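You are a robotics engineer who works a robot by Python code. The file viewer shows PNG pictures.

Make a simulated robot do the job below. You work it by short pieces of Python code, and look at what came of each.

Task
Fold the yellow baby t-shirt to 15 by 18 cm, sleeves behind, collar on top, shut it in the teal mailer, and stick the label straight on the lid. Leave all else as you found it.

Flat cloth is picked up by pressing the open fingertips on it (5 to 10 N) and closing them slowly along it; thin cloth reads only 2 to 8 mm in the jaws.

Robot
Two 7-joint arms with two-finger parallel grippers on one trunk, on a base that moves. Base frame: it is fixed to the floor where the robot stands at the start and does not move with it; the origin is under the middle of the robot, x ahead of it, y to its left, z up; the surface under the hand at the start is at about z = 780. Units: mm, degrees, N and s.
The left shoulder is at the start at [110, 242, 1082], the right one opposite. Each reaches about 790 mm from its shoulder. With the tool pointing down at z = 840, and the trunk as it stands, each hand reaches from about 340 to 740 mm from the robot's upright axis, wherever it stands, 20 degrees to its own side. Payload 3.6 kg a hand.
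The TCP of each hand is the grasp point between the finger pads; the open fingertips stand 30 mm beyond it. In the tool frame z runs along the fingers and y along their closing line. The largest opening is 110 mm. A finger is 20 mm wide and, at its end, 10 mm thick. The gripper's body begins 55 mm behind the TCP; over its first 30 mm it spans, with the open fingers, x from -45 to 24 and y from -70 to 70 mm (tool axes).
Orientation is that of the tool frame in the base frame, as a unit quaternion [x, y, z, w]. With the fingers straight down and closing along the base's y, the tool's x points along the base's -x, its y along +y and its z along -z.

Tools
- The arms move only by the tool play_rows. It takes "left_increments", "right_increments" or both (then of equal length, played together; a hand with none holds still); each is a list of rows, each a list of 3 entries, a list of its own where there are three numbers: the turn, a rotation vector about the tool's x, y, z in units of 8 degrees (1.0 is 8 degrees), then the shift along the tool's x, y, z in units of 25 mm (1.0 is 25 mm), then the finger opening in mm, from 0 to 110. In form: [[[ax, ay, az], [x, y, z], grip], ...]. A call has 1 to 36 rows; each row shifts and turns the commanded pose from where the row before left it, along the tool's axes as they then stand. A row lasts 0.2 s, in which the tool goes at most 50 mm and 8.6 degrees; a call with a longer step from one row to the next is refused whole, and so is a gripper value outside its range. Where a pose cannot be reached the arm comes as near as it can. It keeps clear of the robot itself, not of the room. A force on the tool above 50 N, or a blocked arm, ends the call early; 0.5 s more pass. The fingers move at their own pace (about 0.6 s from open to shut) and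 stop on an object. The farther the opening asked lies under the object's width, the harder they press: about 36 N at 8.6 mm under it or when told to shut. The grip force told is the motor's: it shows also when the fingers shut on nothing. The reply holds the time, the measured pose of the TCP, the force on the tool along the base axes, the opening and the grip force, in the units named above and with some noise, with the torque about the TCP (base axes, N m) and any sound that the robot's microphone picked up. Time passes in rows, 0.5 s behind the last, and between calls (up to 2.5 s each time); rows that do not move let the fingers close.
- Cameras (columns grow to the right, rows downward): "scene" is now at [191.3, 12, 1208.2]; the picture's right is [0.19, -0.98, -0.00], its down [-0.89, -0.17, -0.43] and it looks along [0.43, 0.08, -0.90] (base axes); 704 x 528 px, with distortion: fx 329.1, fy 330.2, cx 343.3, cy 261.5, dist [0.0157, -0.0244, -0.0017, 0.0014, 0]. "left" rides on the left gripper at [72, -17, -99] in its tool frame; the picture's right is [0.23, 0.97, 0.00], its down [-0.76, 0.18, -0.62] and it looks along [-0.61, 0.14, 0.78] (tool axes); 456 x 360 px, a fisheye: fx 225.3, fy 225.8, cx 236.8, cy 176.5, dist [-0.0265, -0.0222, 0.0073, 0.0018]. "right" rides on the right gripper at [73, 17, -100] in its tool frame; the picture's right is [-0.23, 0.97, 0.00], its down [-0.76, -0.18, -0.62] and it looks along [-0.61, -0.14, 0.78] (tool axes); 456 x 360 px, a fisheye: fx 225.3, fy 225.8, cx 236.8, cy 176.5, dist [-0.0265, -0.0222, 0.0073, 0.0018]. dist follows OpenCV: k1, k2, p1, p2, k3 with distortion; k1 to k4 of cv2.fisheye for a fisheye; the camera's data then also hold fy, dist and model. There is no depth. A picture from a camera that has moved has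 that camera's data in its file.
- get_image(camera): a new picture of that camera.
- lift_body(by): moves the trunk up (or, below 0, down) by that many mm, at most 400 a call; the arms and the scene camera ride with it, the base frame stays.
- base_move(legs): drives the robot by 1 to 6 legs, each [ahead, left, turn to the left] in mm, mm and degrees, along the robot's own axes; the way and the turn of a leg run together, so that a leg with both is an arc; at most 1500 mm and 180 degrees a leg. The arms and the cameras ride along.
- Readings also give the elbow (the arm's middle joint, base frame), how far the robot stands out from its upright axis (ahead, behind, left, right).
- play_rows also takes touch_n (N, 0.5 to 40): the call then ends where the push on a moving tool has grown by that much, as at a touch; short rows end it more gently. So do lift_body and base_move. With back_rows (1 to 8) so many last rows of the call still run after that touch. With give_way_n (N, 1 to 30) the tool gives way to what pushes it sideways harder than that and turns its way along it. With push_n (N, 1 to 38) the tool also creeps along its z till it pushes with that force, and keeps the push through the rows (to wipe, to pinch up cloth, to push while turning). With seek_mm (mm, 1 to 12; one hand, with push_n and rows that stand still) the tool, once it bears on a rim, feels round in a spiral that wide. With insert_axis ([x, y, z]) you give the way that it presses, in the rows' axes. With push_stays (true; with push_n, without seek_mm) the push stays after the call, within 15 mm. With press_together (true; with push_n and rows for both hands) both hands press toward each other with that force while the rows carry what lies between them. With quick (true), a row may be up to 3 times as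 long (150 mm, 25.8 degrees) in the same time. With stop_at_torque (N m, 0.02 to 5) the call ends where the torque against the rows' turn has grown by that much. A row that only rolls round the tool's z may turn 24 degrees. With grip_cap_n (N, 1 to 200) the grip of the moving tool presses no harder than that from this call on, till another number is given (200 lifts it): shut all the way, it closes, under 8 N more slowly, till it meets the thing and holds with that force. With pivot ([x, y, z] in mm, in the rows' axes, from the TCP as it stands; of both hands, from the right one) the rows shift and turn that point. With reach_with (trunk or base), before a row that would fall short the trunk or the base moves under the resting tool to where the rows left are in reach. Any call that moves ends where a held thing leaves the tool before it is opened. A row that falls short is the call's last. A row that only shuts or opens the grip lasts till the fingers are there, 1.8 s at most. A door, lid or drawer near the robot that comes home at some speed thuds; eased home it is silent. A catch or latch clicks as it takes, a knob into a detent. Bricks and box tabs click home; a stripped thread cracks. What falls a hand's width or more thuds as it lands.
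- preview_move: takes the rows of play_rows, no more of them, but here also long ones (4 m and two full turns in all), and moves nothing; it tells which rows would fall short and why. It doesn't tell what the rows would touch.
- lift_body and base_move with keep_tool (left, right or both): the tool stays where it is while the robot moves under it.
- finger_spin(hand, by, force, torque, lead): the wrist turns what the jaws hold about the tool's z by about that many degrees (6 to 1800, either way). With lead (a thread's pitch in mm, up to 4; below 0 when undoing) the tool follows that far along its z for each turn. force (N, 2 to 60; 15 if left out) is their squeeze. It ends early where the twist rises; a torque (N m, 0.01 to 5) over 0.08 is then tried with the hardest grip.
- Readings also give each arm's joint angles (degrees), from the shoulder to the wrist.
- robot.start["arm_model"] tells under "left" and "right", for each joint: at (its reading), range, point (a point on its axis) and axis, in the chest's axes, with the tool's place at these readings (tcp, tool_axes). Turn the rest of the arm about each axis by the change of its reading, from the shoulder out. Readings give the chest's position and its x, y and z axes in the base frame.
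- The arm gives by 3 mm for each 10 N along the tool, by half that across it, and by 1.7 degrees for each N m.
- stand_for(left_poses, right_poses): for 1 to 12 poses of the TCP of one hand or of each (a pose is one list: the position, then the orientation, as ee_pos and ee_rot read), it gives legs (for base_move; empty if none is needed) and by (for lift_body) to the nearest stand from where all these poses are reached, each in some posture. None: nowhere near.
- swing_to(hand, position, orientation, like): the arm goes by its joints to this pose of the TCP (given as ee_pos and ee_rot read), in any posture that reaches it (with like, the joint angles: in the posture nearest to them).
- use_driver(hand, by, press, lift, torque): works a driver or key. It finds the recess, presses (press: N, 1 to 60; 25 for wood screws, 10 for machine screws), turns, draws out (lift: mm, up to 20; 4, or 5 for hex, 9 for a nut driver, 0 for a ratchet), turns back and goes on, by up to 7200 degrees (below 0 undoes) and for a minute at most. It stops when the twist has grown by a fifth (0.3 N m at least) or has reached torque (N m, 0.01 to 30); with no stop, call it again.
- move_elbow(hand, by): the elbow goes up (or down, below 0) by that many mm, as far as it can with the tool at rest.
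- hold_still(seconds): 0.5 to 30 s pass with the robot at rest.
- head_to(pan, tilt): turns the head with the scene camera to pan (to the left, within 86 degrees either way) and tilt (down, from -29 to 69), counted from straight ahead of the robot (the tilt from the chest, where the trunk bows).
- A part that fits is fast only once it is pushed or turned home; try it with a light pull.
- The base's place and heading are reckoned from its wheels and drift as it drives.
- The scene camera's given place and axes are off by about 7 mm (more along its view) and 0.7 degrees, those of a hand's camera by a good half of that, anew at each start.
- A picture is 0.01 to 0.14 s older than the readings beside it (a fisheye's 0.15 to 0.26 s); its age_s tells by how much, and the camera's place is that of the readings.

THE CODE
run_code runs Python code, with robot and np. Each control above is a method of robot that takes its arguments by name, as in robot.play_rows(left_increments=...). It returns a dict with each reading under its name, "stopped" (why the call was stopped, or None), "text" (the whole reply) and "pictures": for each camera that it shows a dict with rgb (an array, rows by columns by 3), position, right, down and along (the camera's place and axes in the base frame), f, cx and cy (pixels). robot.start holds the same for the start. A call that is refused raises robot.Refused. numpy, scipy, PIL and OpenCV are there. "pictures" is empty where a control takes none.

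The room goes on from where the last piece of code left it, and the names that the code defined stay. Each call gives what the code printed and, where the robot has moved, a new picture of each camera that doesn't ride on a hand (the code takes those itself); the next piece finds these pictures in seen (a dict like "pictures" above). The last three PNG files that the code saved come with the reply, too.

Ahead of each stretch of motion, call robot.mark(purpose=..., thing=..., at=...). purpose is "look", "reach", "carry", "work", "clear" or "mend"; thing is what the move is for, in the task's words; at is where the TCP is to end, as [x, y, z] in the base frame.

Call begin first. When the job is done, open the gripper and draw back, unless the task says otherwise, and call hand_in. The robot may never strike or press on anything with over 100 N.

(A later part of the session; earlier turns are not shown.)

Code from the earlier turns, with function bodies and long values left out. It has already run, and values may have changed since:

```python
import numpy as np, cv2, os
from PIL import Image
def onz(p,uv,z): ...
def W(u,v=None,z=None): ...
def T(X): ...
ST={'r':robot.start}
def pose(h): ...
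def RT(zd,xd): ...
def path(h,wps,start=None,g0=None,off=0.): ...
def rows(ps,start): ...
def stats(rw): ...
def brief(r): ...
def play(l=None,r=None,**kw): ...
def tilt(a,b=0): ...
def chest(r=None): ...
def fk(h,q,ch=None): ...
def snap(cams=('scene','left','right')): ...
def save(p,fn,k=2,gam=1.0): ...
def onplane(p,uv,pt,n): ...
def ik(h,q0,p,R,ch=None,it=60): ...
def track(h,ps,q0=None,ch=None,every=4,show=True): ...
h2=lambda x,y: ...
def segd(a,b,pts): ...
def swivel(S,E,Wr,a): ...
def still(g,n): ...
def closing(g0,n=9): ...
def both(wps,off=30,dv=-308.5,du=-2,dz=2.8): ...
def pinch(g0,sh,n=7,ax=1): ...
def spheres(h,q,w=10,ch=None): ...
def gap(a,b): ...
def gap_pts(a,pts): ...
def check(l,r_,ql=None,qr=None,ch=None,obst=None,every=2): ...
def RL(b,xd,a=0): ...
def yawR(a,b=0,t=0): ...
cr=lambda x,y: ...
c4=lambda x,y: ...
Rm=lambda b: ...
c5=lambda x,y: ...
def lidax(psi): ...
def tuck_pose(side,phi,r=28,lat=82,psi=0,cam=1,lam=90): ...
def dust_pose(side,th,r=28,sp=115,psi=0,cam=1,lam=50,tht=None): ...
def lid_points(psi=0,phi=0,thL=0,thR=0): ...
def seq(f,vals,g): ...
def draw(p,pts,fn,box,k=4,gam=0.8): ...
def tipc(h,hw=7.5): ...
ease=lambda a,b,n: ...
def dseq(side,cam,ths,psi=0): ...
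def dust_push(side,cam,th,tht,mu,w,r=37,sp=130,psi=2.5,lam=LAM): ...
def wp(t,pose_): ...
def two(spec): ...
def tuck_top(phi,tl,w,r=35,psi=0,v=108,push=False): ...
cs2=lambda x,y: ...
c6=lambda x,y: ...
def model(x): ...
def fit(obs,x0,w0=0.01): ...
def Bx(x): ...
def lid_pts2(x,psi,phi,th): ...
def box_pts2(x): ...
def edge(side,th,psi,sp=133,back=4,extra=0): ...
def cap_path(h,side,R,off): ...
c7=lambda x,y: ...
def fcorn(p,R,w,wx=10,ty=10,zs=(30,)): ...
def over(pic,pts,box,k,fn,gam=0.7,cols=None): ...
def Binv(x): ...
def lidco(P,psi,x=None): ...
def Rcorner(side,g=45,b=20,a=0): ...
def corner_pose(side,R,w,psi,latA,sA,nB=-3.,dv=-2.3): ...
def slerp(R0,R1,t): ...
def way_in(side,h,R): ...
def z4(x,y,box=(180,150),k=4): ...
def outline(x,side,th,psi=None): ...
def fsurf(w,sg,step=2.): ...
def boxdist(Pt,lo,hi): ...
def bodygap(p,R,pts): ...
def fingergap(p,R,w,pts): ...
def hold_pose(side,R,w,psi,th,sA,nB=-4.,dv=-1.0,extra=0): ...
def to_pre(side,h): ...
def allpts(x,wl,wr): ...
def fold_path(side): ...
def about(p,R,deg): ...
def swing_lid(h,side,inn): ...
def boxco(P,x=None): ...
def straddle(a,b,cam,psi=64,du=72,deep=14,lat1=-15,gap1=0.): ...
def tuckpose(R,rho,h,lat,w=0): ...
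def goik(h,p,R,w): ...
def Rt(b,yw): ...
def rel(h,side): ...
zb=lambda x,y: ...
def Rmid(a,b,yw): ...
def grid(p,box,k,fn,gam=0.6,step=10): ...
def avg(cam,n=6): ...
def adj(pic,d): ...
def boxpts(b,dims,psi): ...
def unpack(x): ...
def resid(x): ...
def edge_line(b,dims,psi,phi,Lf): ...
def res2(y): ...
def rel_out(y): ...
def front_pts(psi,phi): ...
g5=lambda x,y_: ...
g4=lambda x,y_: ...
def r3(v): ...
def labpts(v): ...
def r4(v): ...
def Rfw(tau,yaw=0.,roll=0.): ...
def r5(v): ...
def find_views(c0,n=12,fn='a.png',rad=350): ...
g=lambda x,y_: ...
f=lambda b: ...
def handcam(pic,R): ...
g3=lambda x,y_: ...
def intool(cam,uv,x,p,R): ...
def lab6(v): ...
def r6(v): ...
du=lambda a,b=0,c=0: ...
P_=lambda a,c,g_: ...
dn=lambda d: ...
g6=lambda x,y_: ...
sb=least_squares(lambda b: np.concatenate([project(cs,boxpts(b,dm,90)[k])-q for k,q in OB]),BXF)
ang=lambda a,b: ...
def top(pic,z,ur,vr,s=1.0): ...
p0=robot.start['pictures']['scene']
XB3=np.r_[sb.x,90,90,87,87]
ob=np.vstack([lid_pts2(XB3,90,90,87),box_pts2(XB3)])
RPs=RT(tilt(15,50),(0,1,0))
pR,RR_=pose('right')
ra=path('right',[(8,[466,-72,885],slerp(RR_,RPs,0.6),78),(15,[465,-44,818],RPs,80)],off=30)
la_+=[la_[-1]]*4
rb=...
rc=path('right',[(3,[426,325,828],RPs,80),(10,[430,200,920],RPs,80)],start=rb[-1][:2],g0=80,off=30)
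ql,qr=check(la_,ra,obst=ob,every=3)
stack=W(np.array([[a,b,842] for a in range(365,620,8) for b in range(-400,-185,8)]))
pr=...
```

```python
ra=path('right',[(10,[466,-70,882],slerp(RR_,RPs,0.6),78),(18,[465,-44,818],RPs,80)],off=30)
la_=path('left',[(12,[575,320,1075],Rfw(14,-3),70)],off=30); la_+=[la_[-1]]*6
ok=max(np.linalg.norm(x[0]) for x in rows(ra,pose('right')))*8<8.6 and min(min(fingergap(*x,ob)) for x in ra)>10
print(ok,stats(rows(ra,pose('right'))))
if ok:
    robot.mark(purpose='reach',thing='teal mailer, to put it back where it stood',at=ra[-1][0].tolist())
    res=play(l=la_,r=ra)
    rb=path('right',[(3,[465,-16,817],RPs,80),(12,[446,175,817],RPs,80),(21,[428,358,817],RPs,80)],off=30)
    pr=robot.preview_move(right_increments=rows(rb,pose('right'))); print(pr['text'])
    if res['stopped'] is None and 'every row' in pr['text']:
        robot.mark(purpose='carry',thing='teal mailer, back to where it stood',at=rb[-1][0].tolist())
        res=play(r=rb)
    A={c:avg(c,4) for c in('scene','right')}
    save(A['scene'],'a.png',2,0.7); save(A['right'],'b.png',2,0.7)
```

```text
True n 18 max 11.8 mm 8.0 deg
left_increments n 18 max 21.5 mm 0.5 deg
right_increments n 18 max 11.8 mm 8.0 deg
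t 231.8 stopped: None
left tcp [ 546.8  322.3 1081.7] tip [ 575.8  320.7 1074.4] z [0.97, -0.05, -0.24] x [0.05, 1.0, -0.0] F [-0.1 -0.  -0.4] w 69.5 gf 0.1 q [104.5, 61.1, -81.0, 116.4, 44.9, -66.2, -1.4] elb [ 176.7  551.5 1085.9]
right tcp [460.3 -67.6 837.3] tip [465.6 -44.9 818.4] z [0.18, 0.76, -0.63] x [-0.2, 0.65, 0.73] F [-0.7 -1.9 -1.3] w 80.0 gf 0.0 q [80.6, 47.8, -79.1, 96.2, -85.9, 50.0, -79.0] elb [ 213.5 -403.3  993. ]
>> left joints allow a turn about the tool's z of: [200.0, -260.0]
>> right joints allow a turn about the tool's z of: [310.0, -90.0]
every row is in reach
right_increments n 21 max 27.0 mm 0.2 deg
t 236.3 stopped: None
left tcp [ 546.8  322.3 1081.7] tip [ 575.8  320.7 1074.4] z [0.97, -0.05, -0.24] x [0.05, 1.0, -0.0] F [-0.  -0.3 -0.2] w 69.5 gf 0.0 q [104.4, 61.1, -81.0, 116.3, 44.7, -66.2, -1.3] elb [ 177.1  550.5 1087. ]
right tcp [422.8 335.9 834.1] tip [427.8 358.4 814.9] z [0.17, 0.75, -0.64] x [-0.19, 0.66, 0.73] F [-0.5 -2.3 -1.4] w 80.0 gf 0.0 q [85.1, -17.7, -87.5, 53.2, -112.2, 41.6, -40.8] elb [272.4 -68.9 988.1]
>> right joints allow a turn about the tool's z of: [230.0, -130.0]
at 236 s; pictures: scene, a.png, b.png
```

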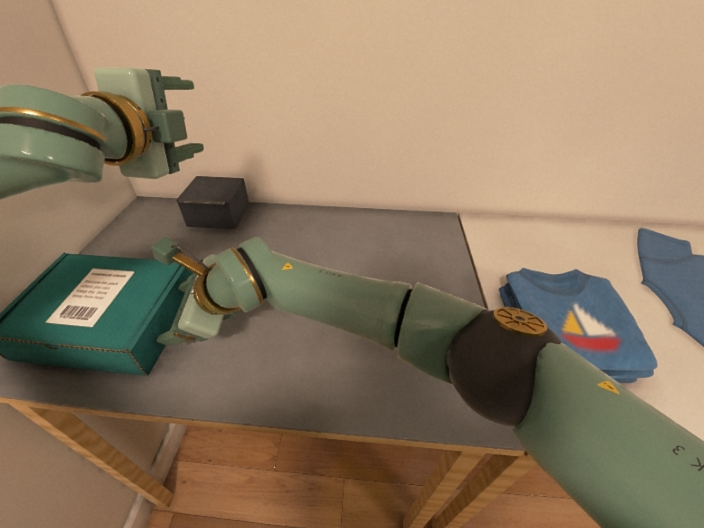

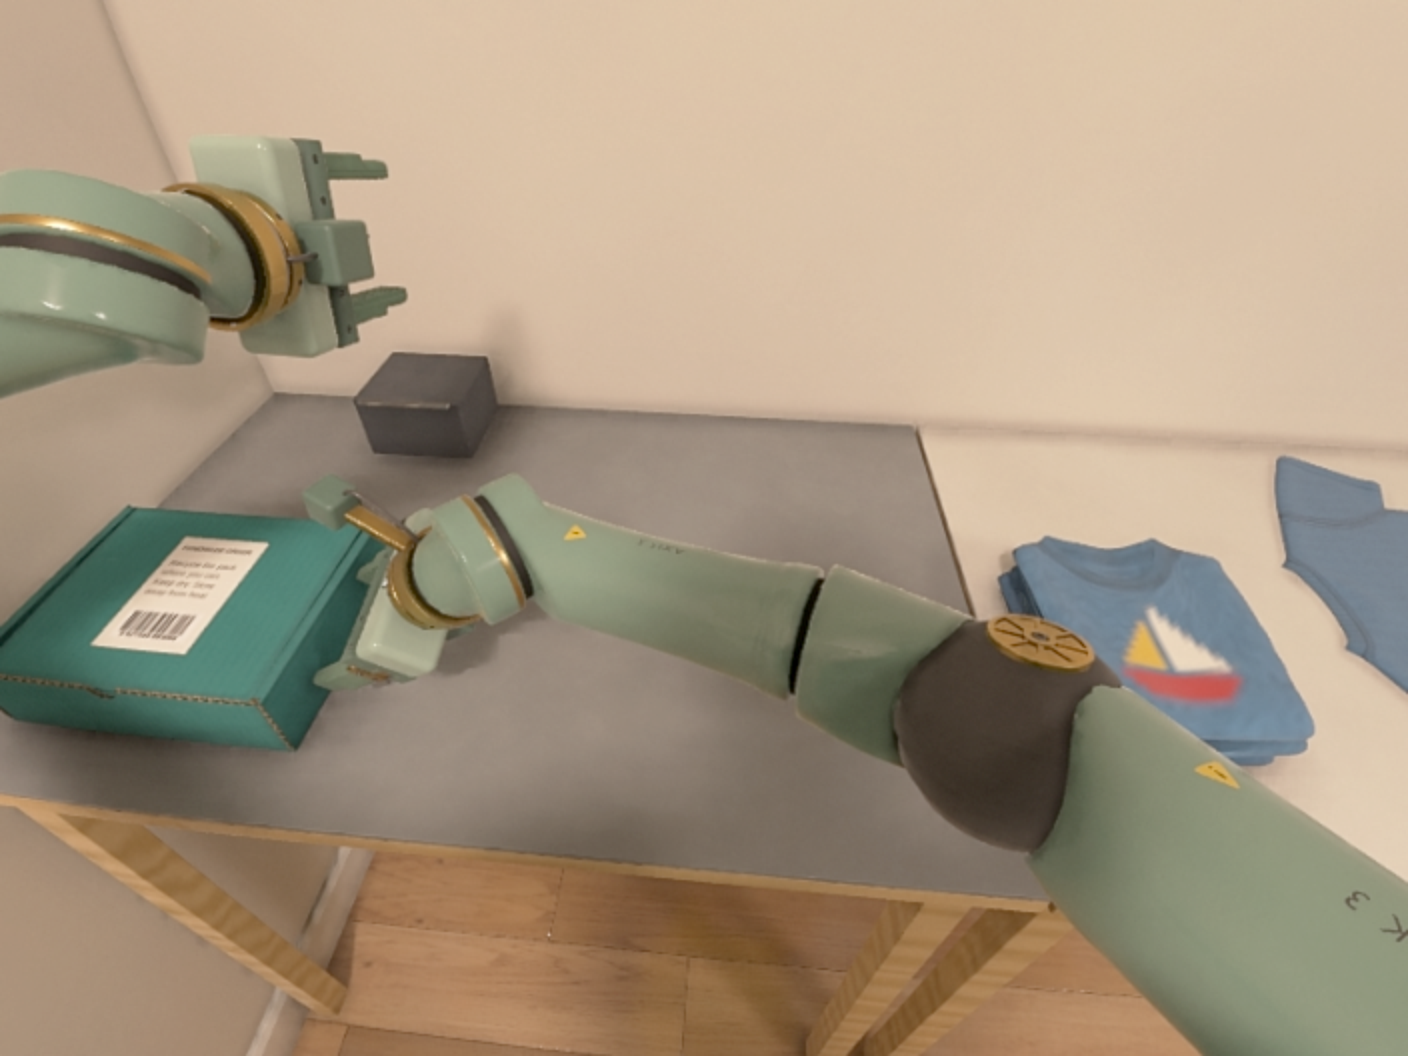

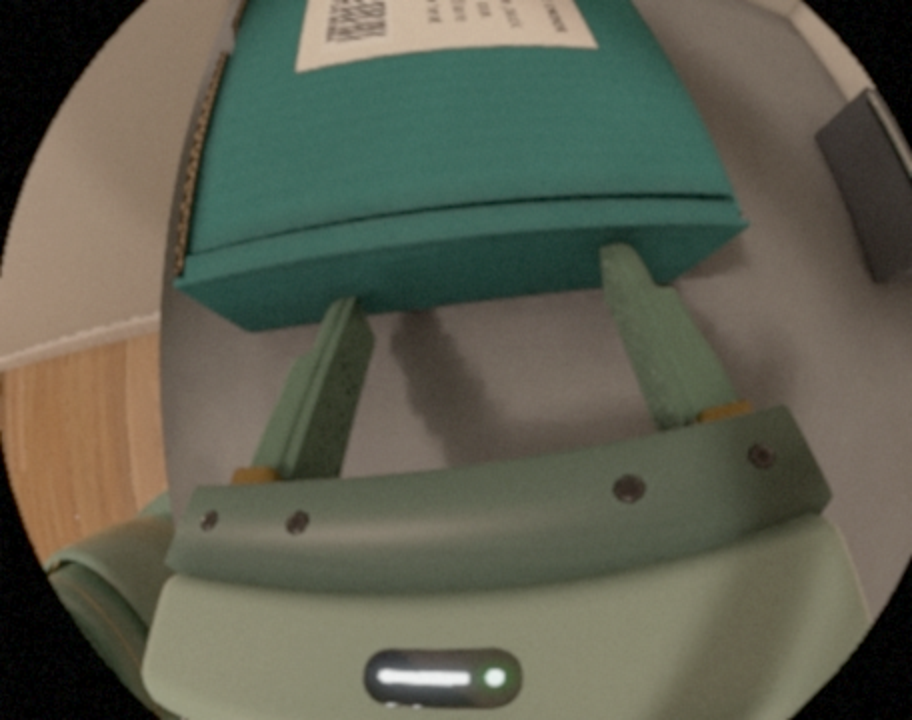

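```python
rc=path('right',[(3,[426,325,828],RPs,80),(10,[430,190,925],RPs,80)],off=30)
pr=robot.preview_move(right_increments=rows(rc,pose('right'))); print(pr['text'])
if 'every row' in pr['text']:
    robot.mark(purpose='clear',thing='teal mailer',at=rc[-1][0].tolist())
    res=play(r=rc)
A={c:avg(c,6) for c in('scene',)}
print('front right corner now',T(onz(A['scene'],h2(294,751),780)),'at the start [325, 369]')
grid(A['scene'],(0,160,280,400),5,'a.png',0.7)
Image.fromarray(np.vstack([top(robot.start['pictures']['scene'],800,(250.,850.),(-450.,720.)),top(A['scene'],800,(250.,850.),(-450.,720.))])).save('b.png')
```

```text
every row is in reach
right_increments n 10 max 31.9 mm 0.2 deg
t 238.8 stopped: None
left tcp [ 546.9  322.3 1081.6] tip [ 575.9  320.7 1074.3] z [0.97, -0.05, -0.24] x [0.05, 1.0, -0.0] F [ 0.3 -0.3 -0.3] w 69.5 gf 0.1 q [104.4, 61.1, -81.0, 116.3, 44.7, -66.1, -1.4] elb [ 177.   551.5 1086.8]
right tcp [424.5 166.7 943.9] tip [429.7 189.4 925. ] z [0.17, 0.76, -0.63] x [-0.2, 0.65, 0.73] F [-0.9 -2.1 -1.9] w 80.0 gf 0.0 q [96.4, 16.5, -83.4, 95.7, -112.3, 51.4, -31.6] elb [ 304.8 -253.  1041.9]
>> right joints allow a turn about the tool's z of: [240.0, -140.0]
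front right corner now [[333.8 376.2 780. ]] at the start [325, 369]
at 239 s; pictures: scene, a.png, b.png
```

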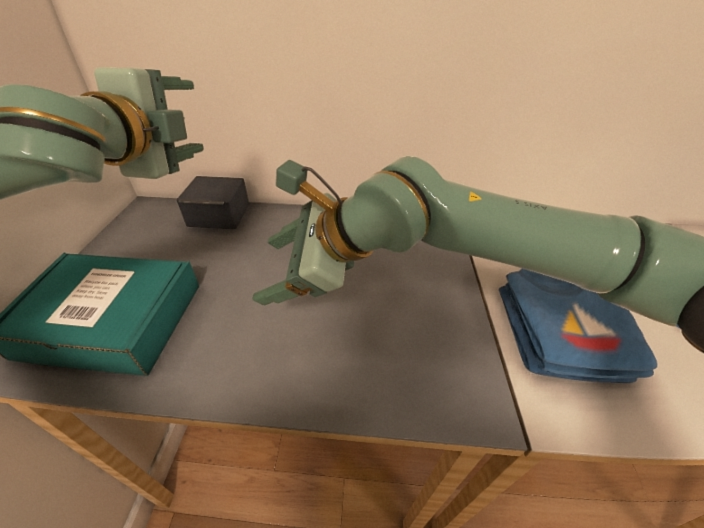

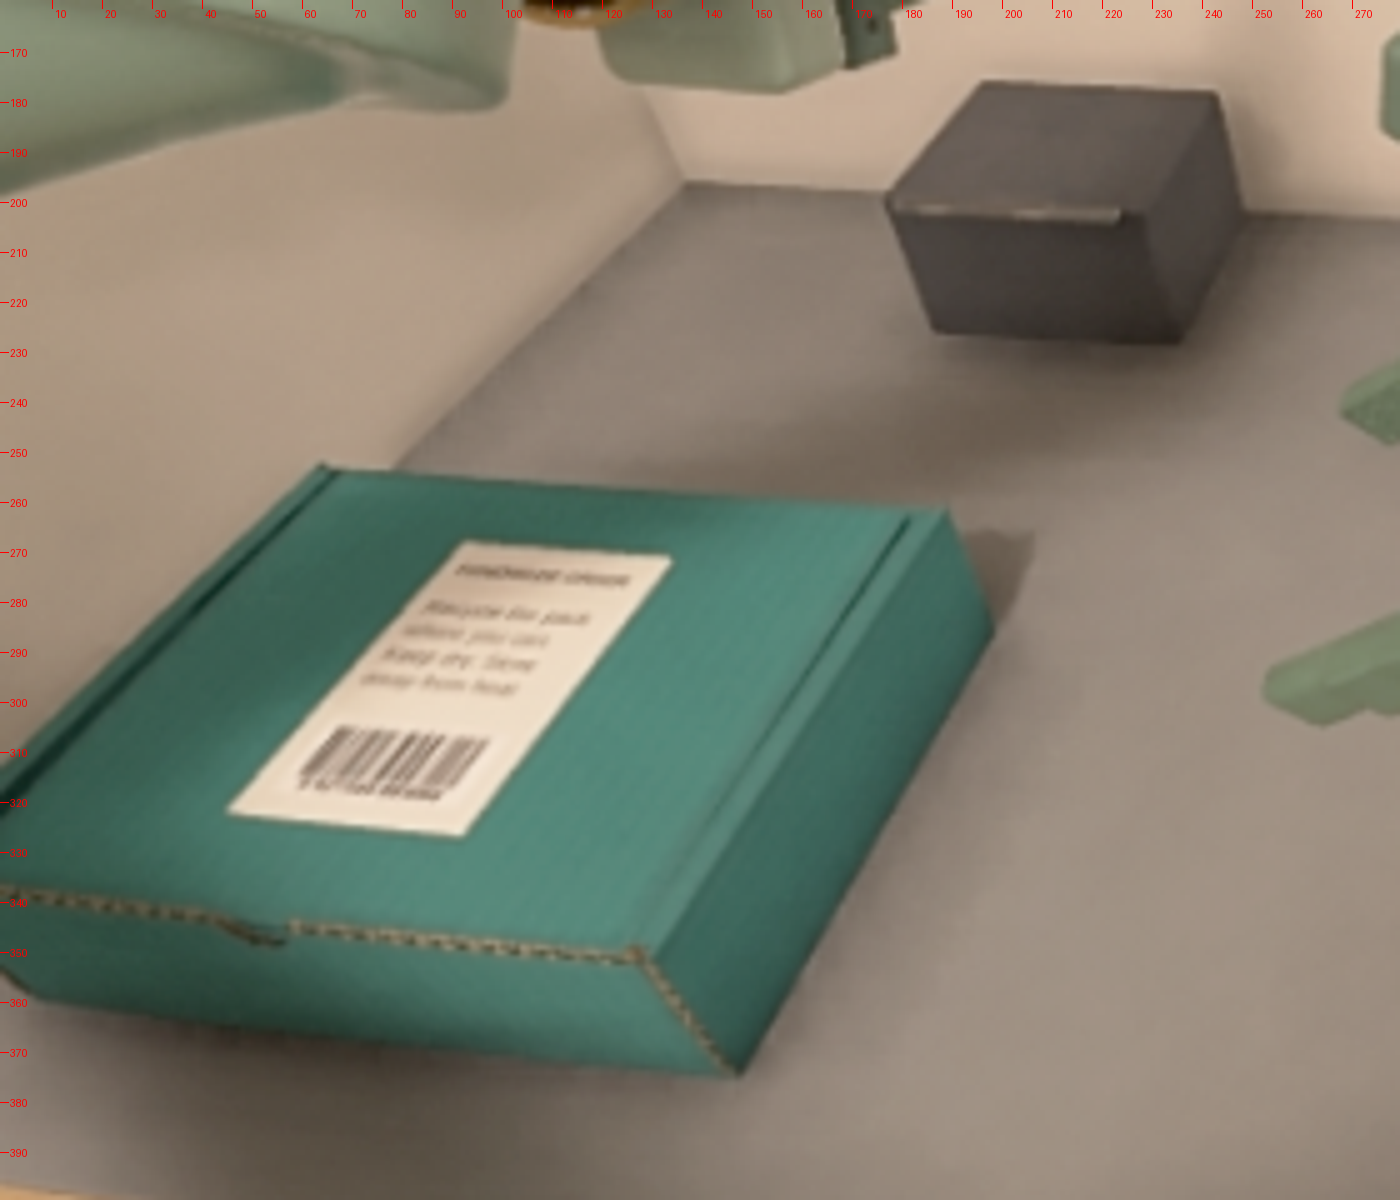

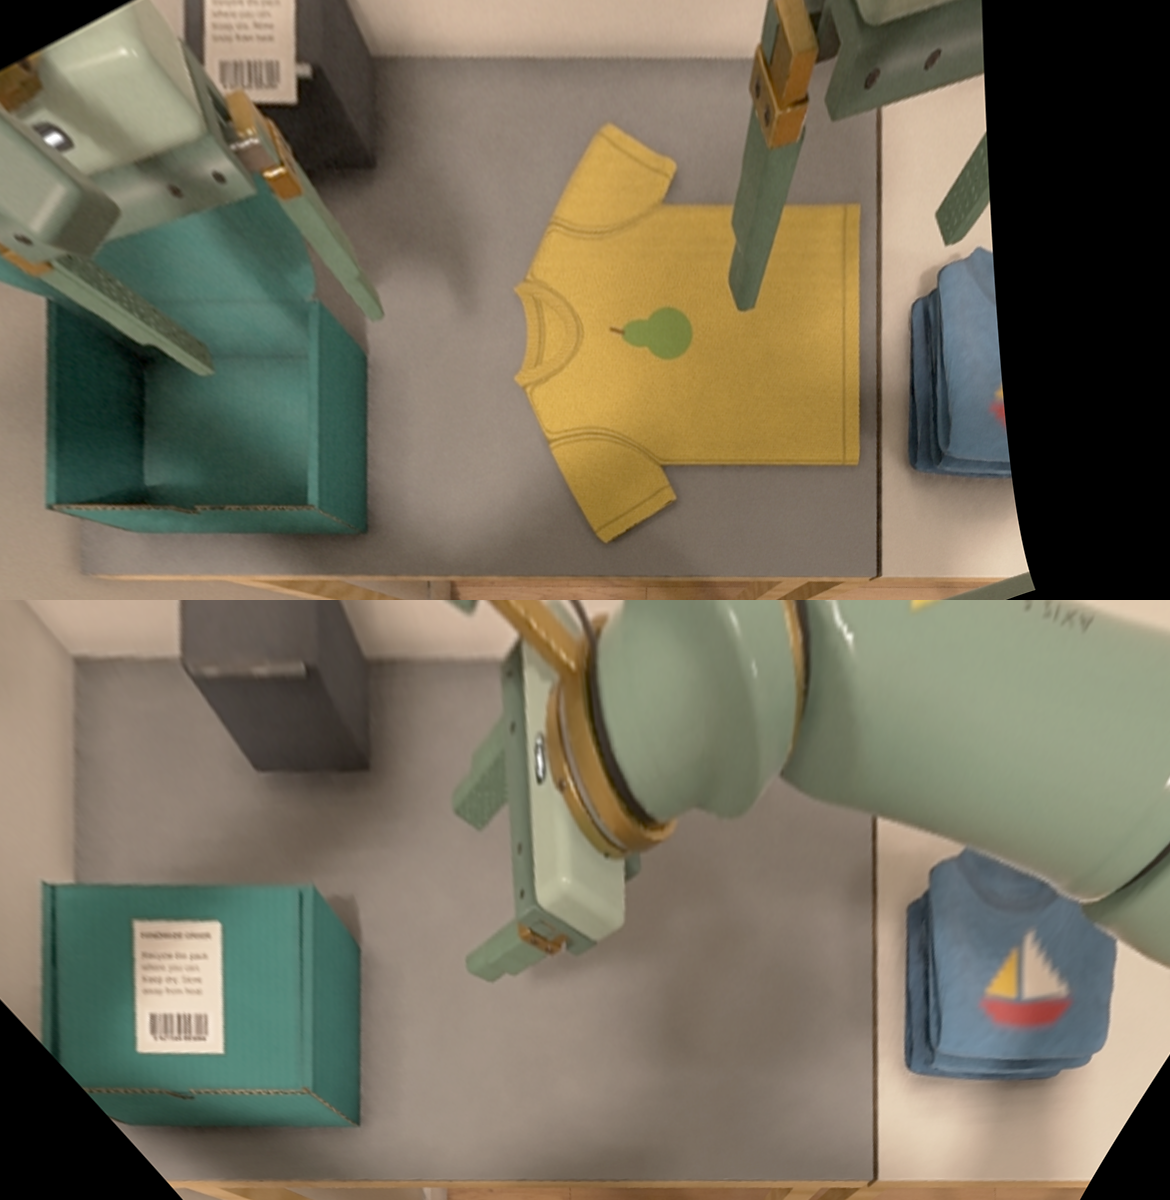

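Request:
hand_in()

```text
Handed in.
```

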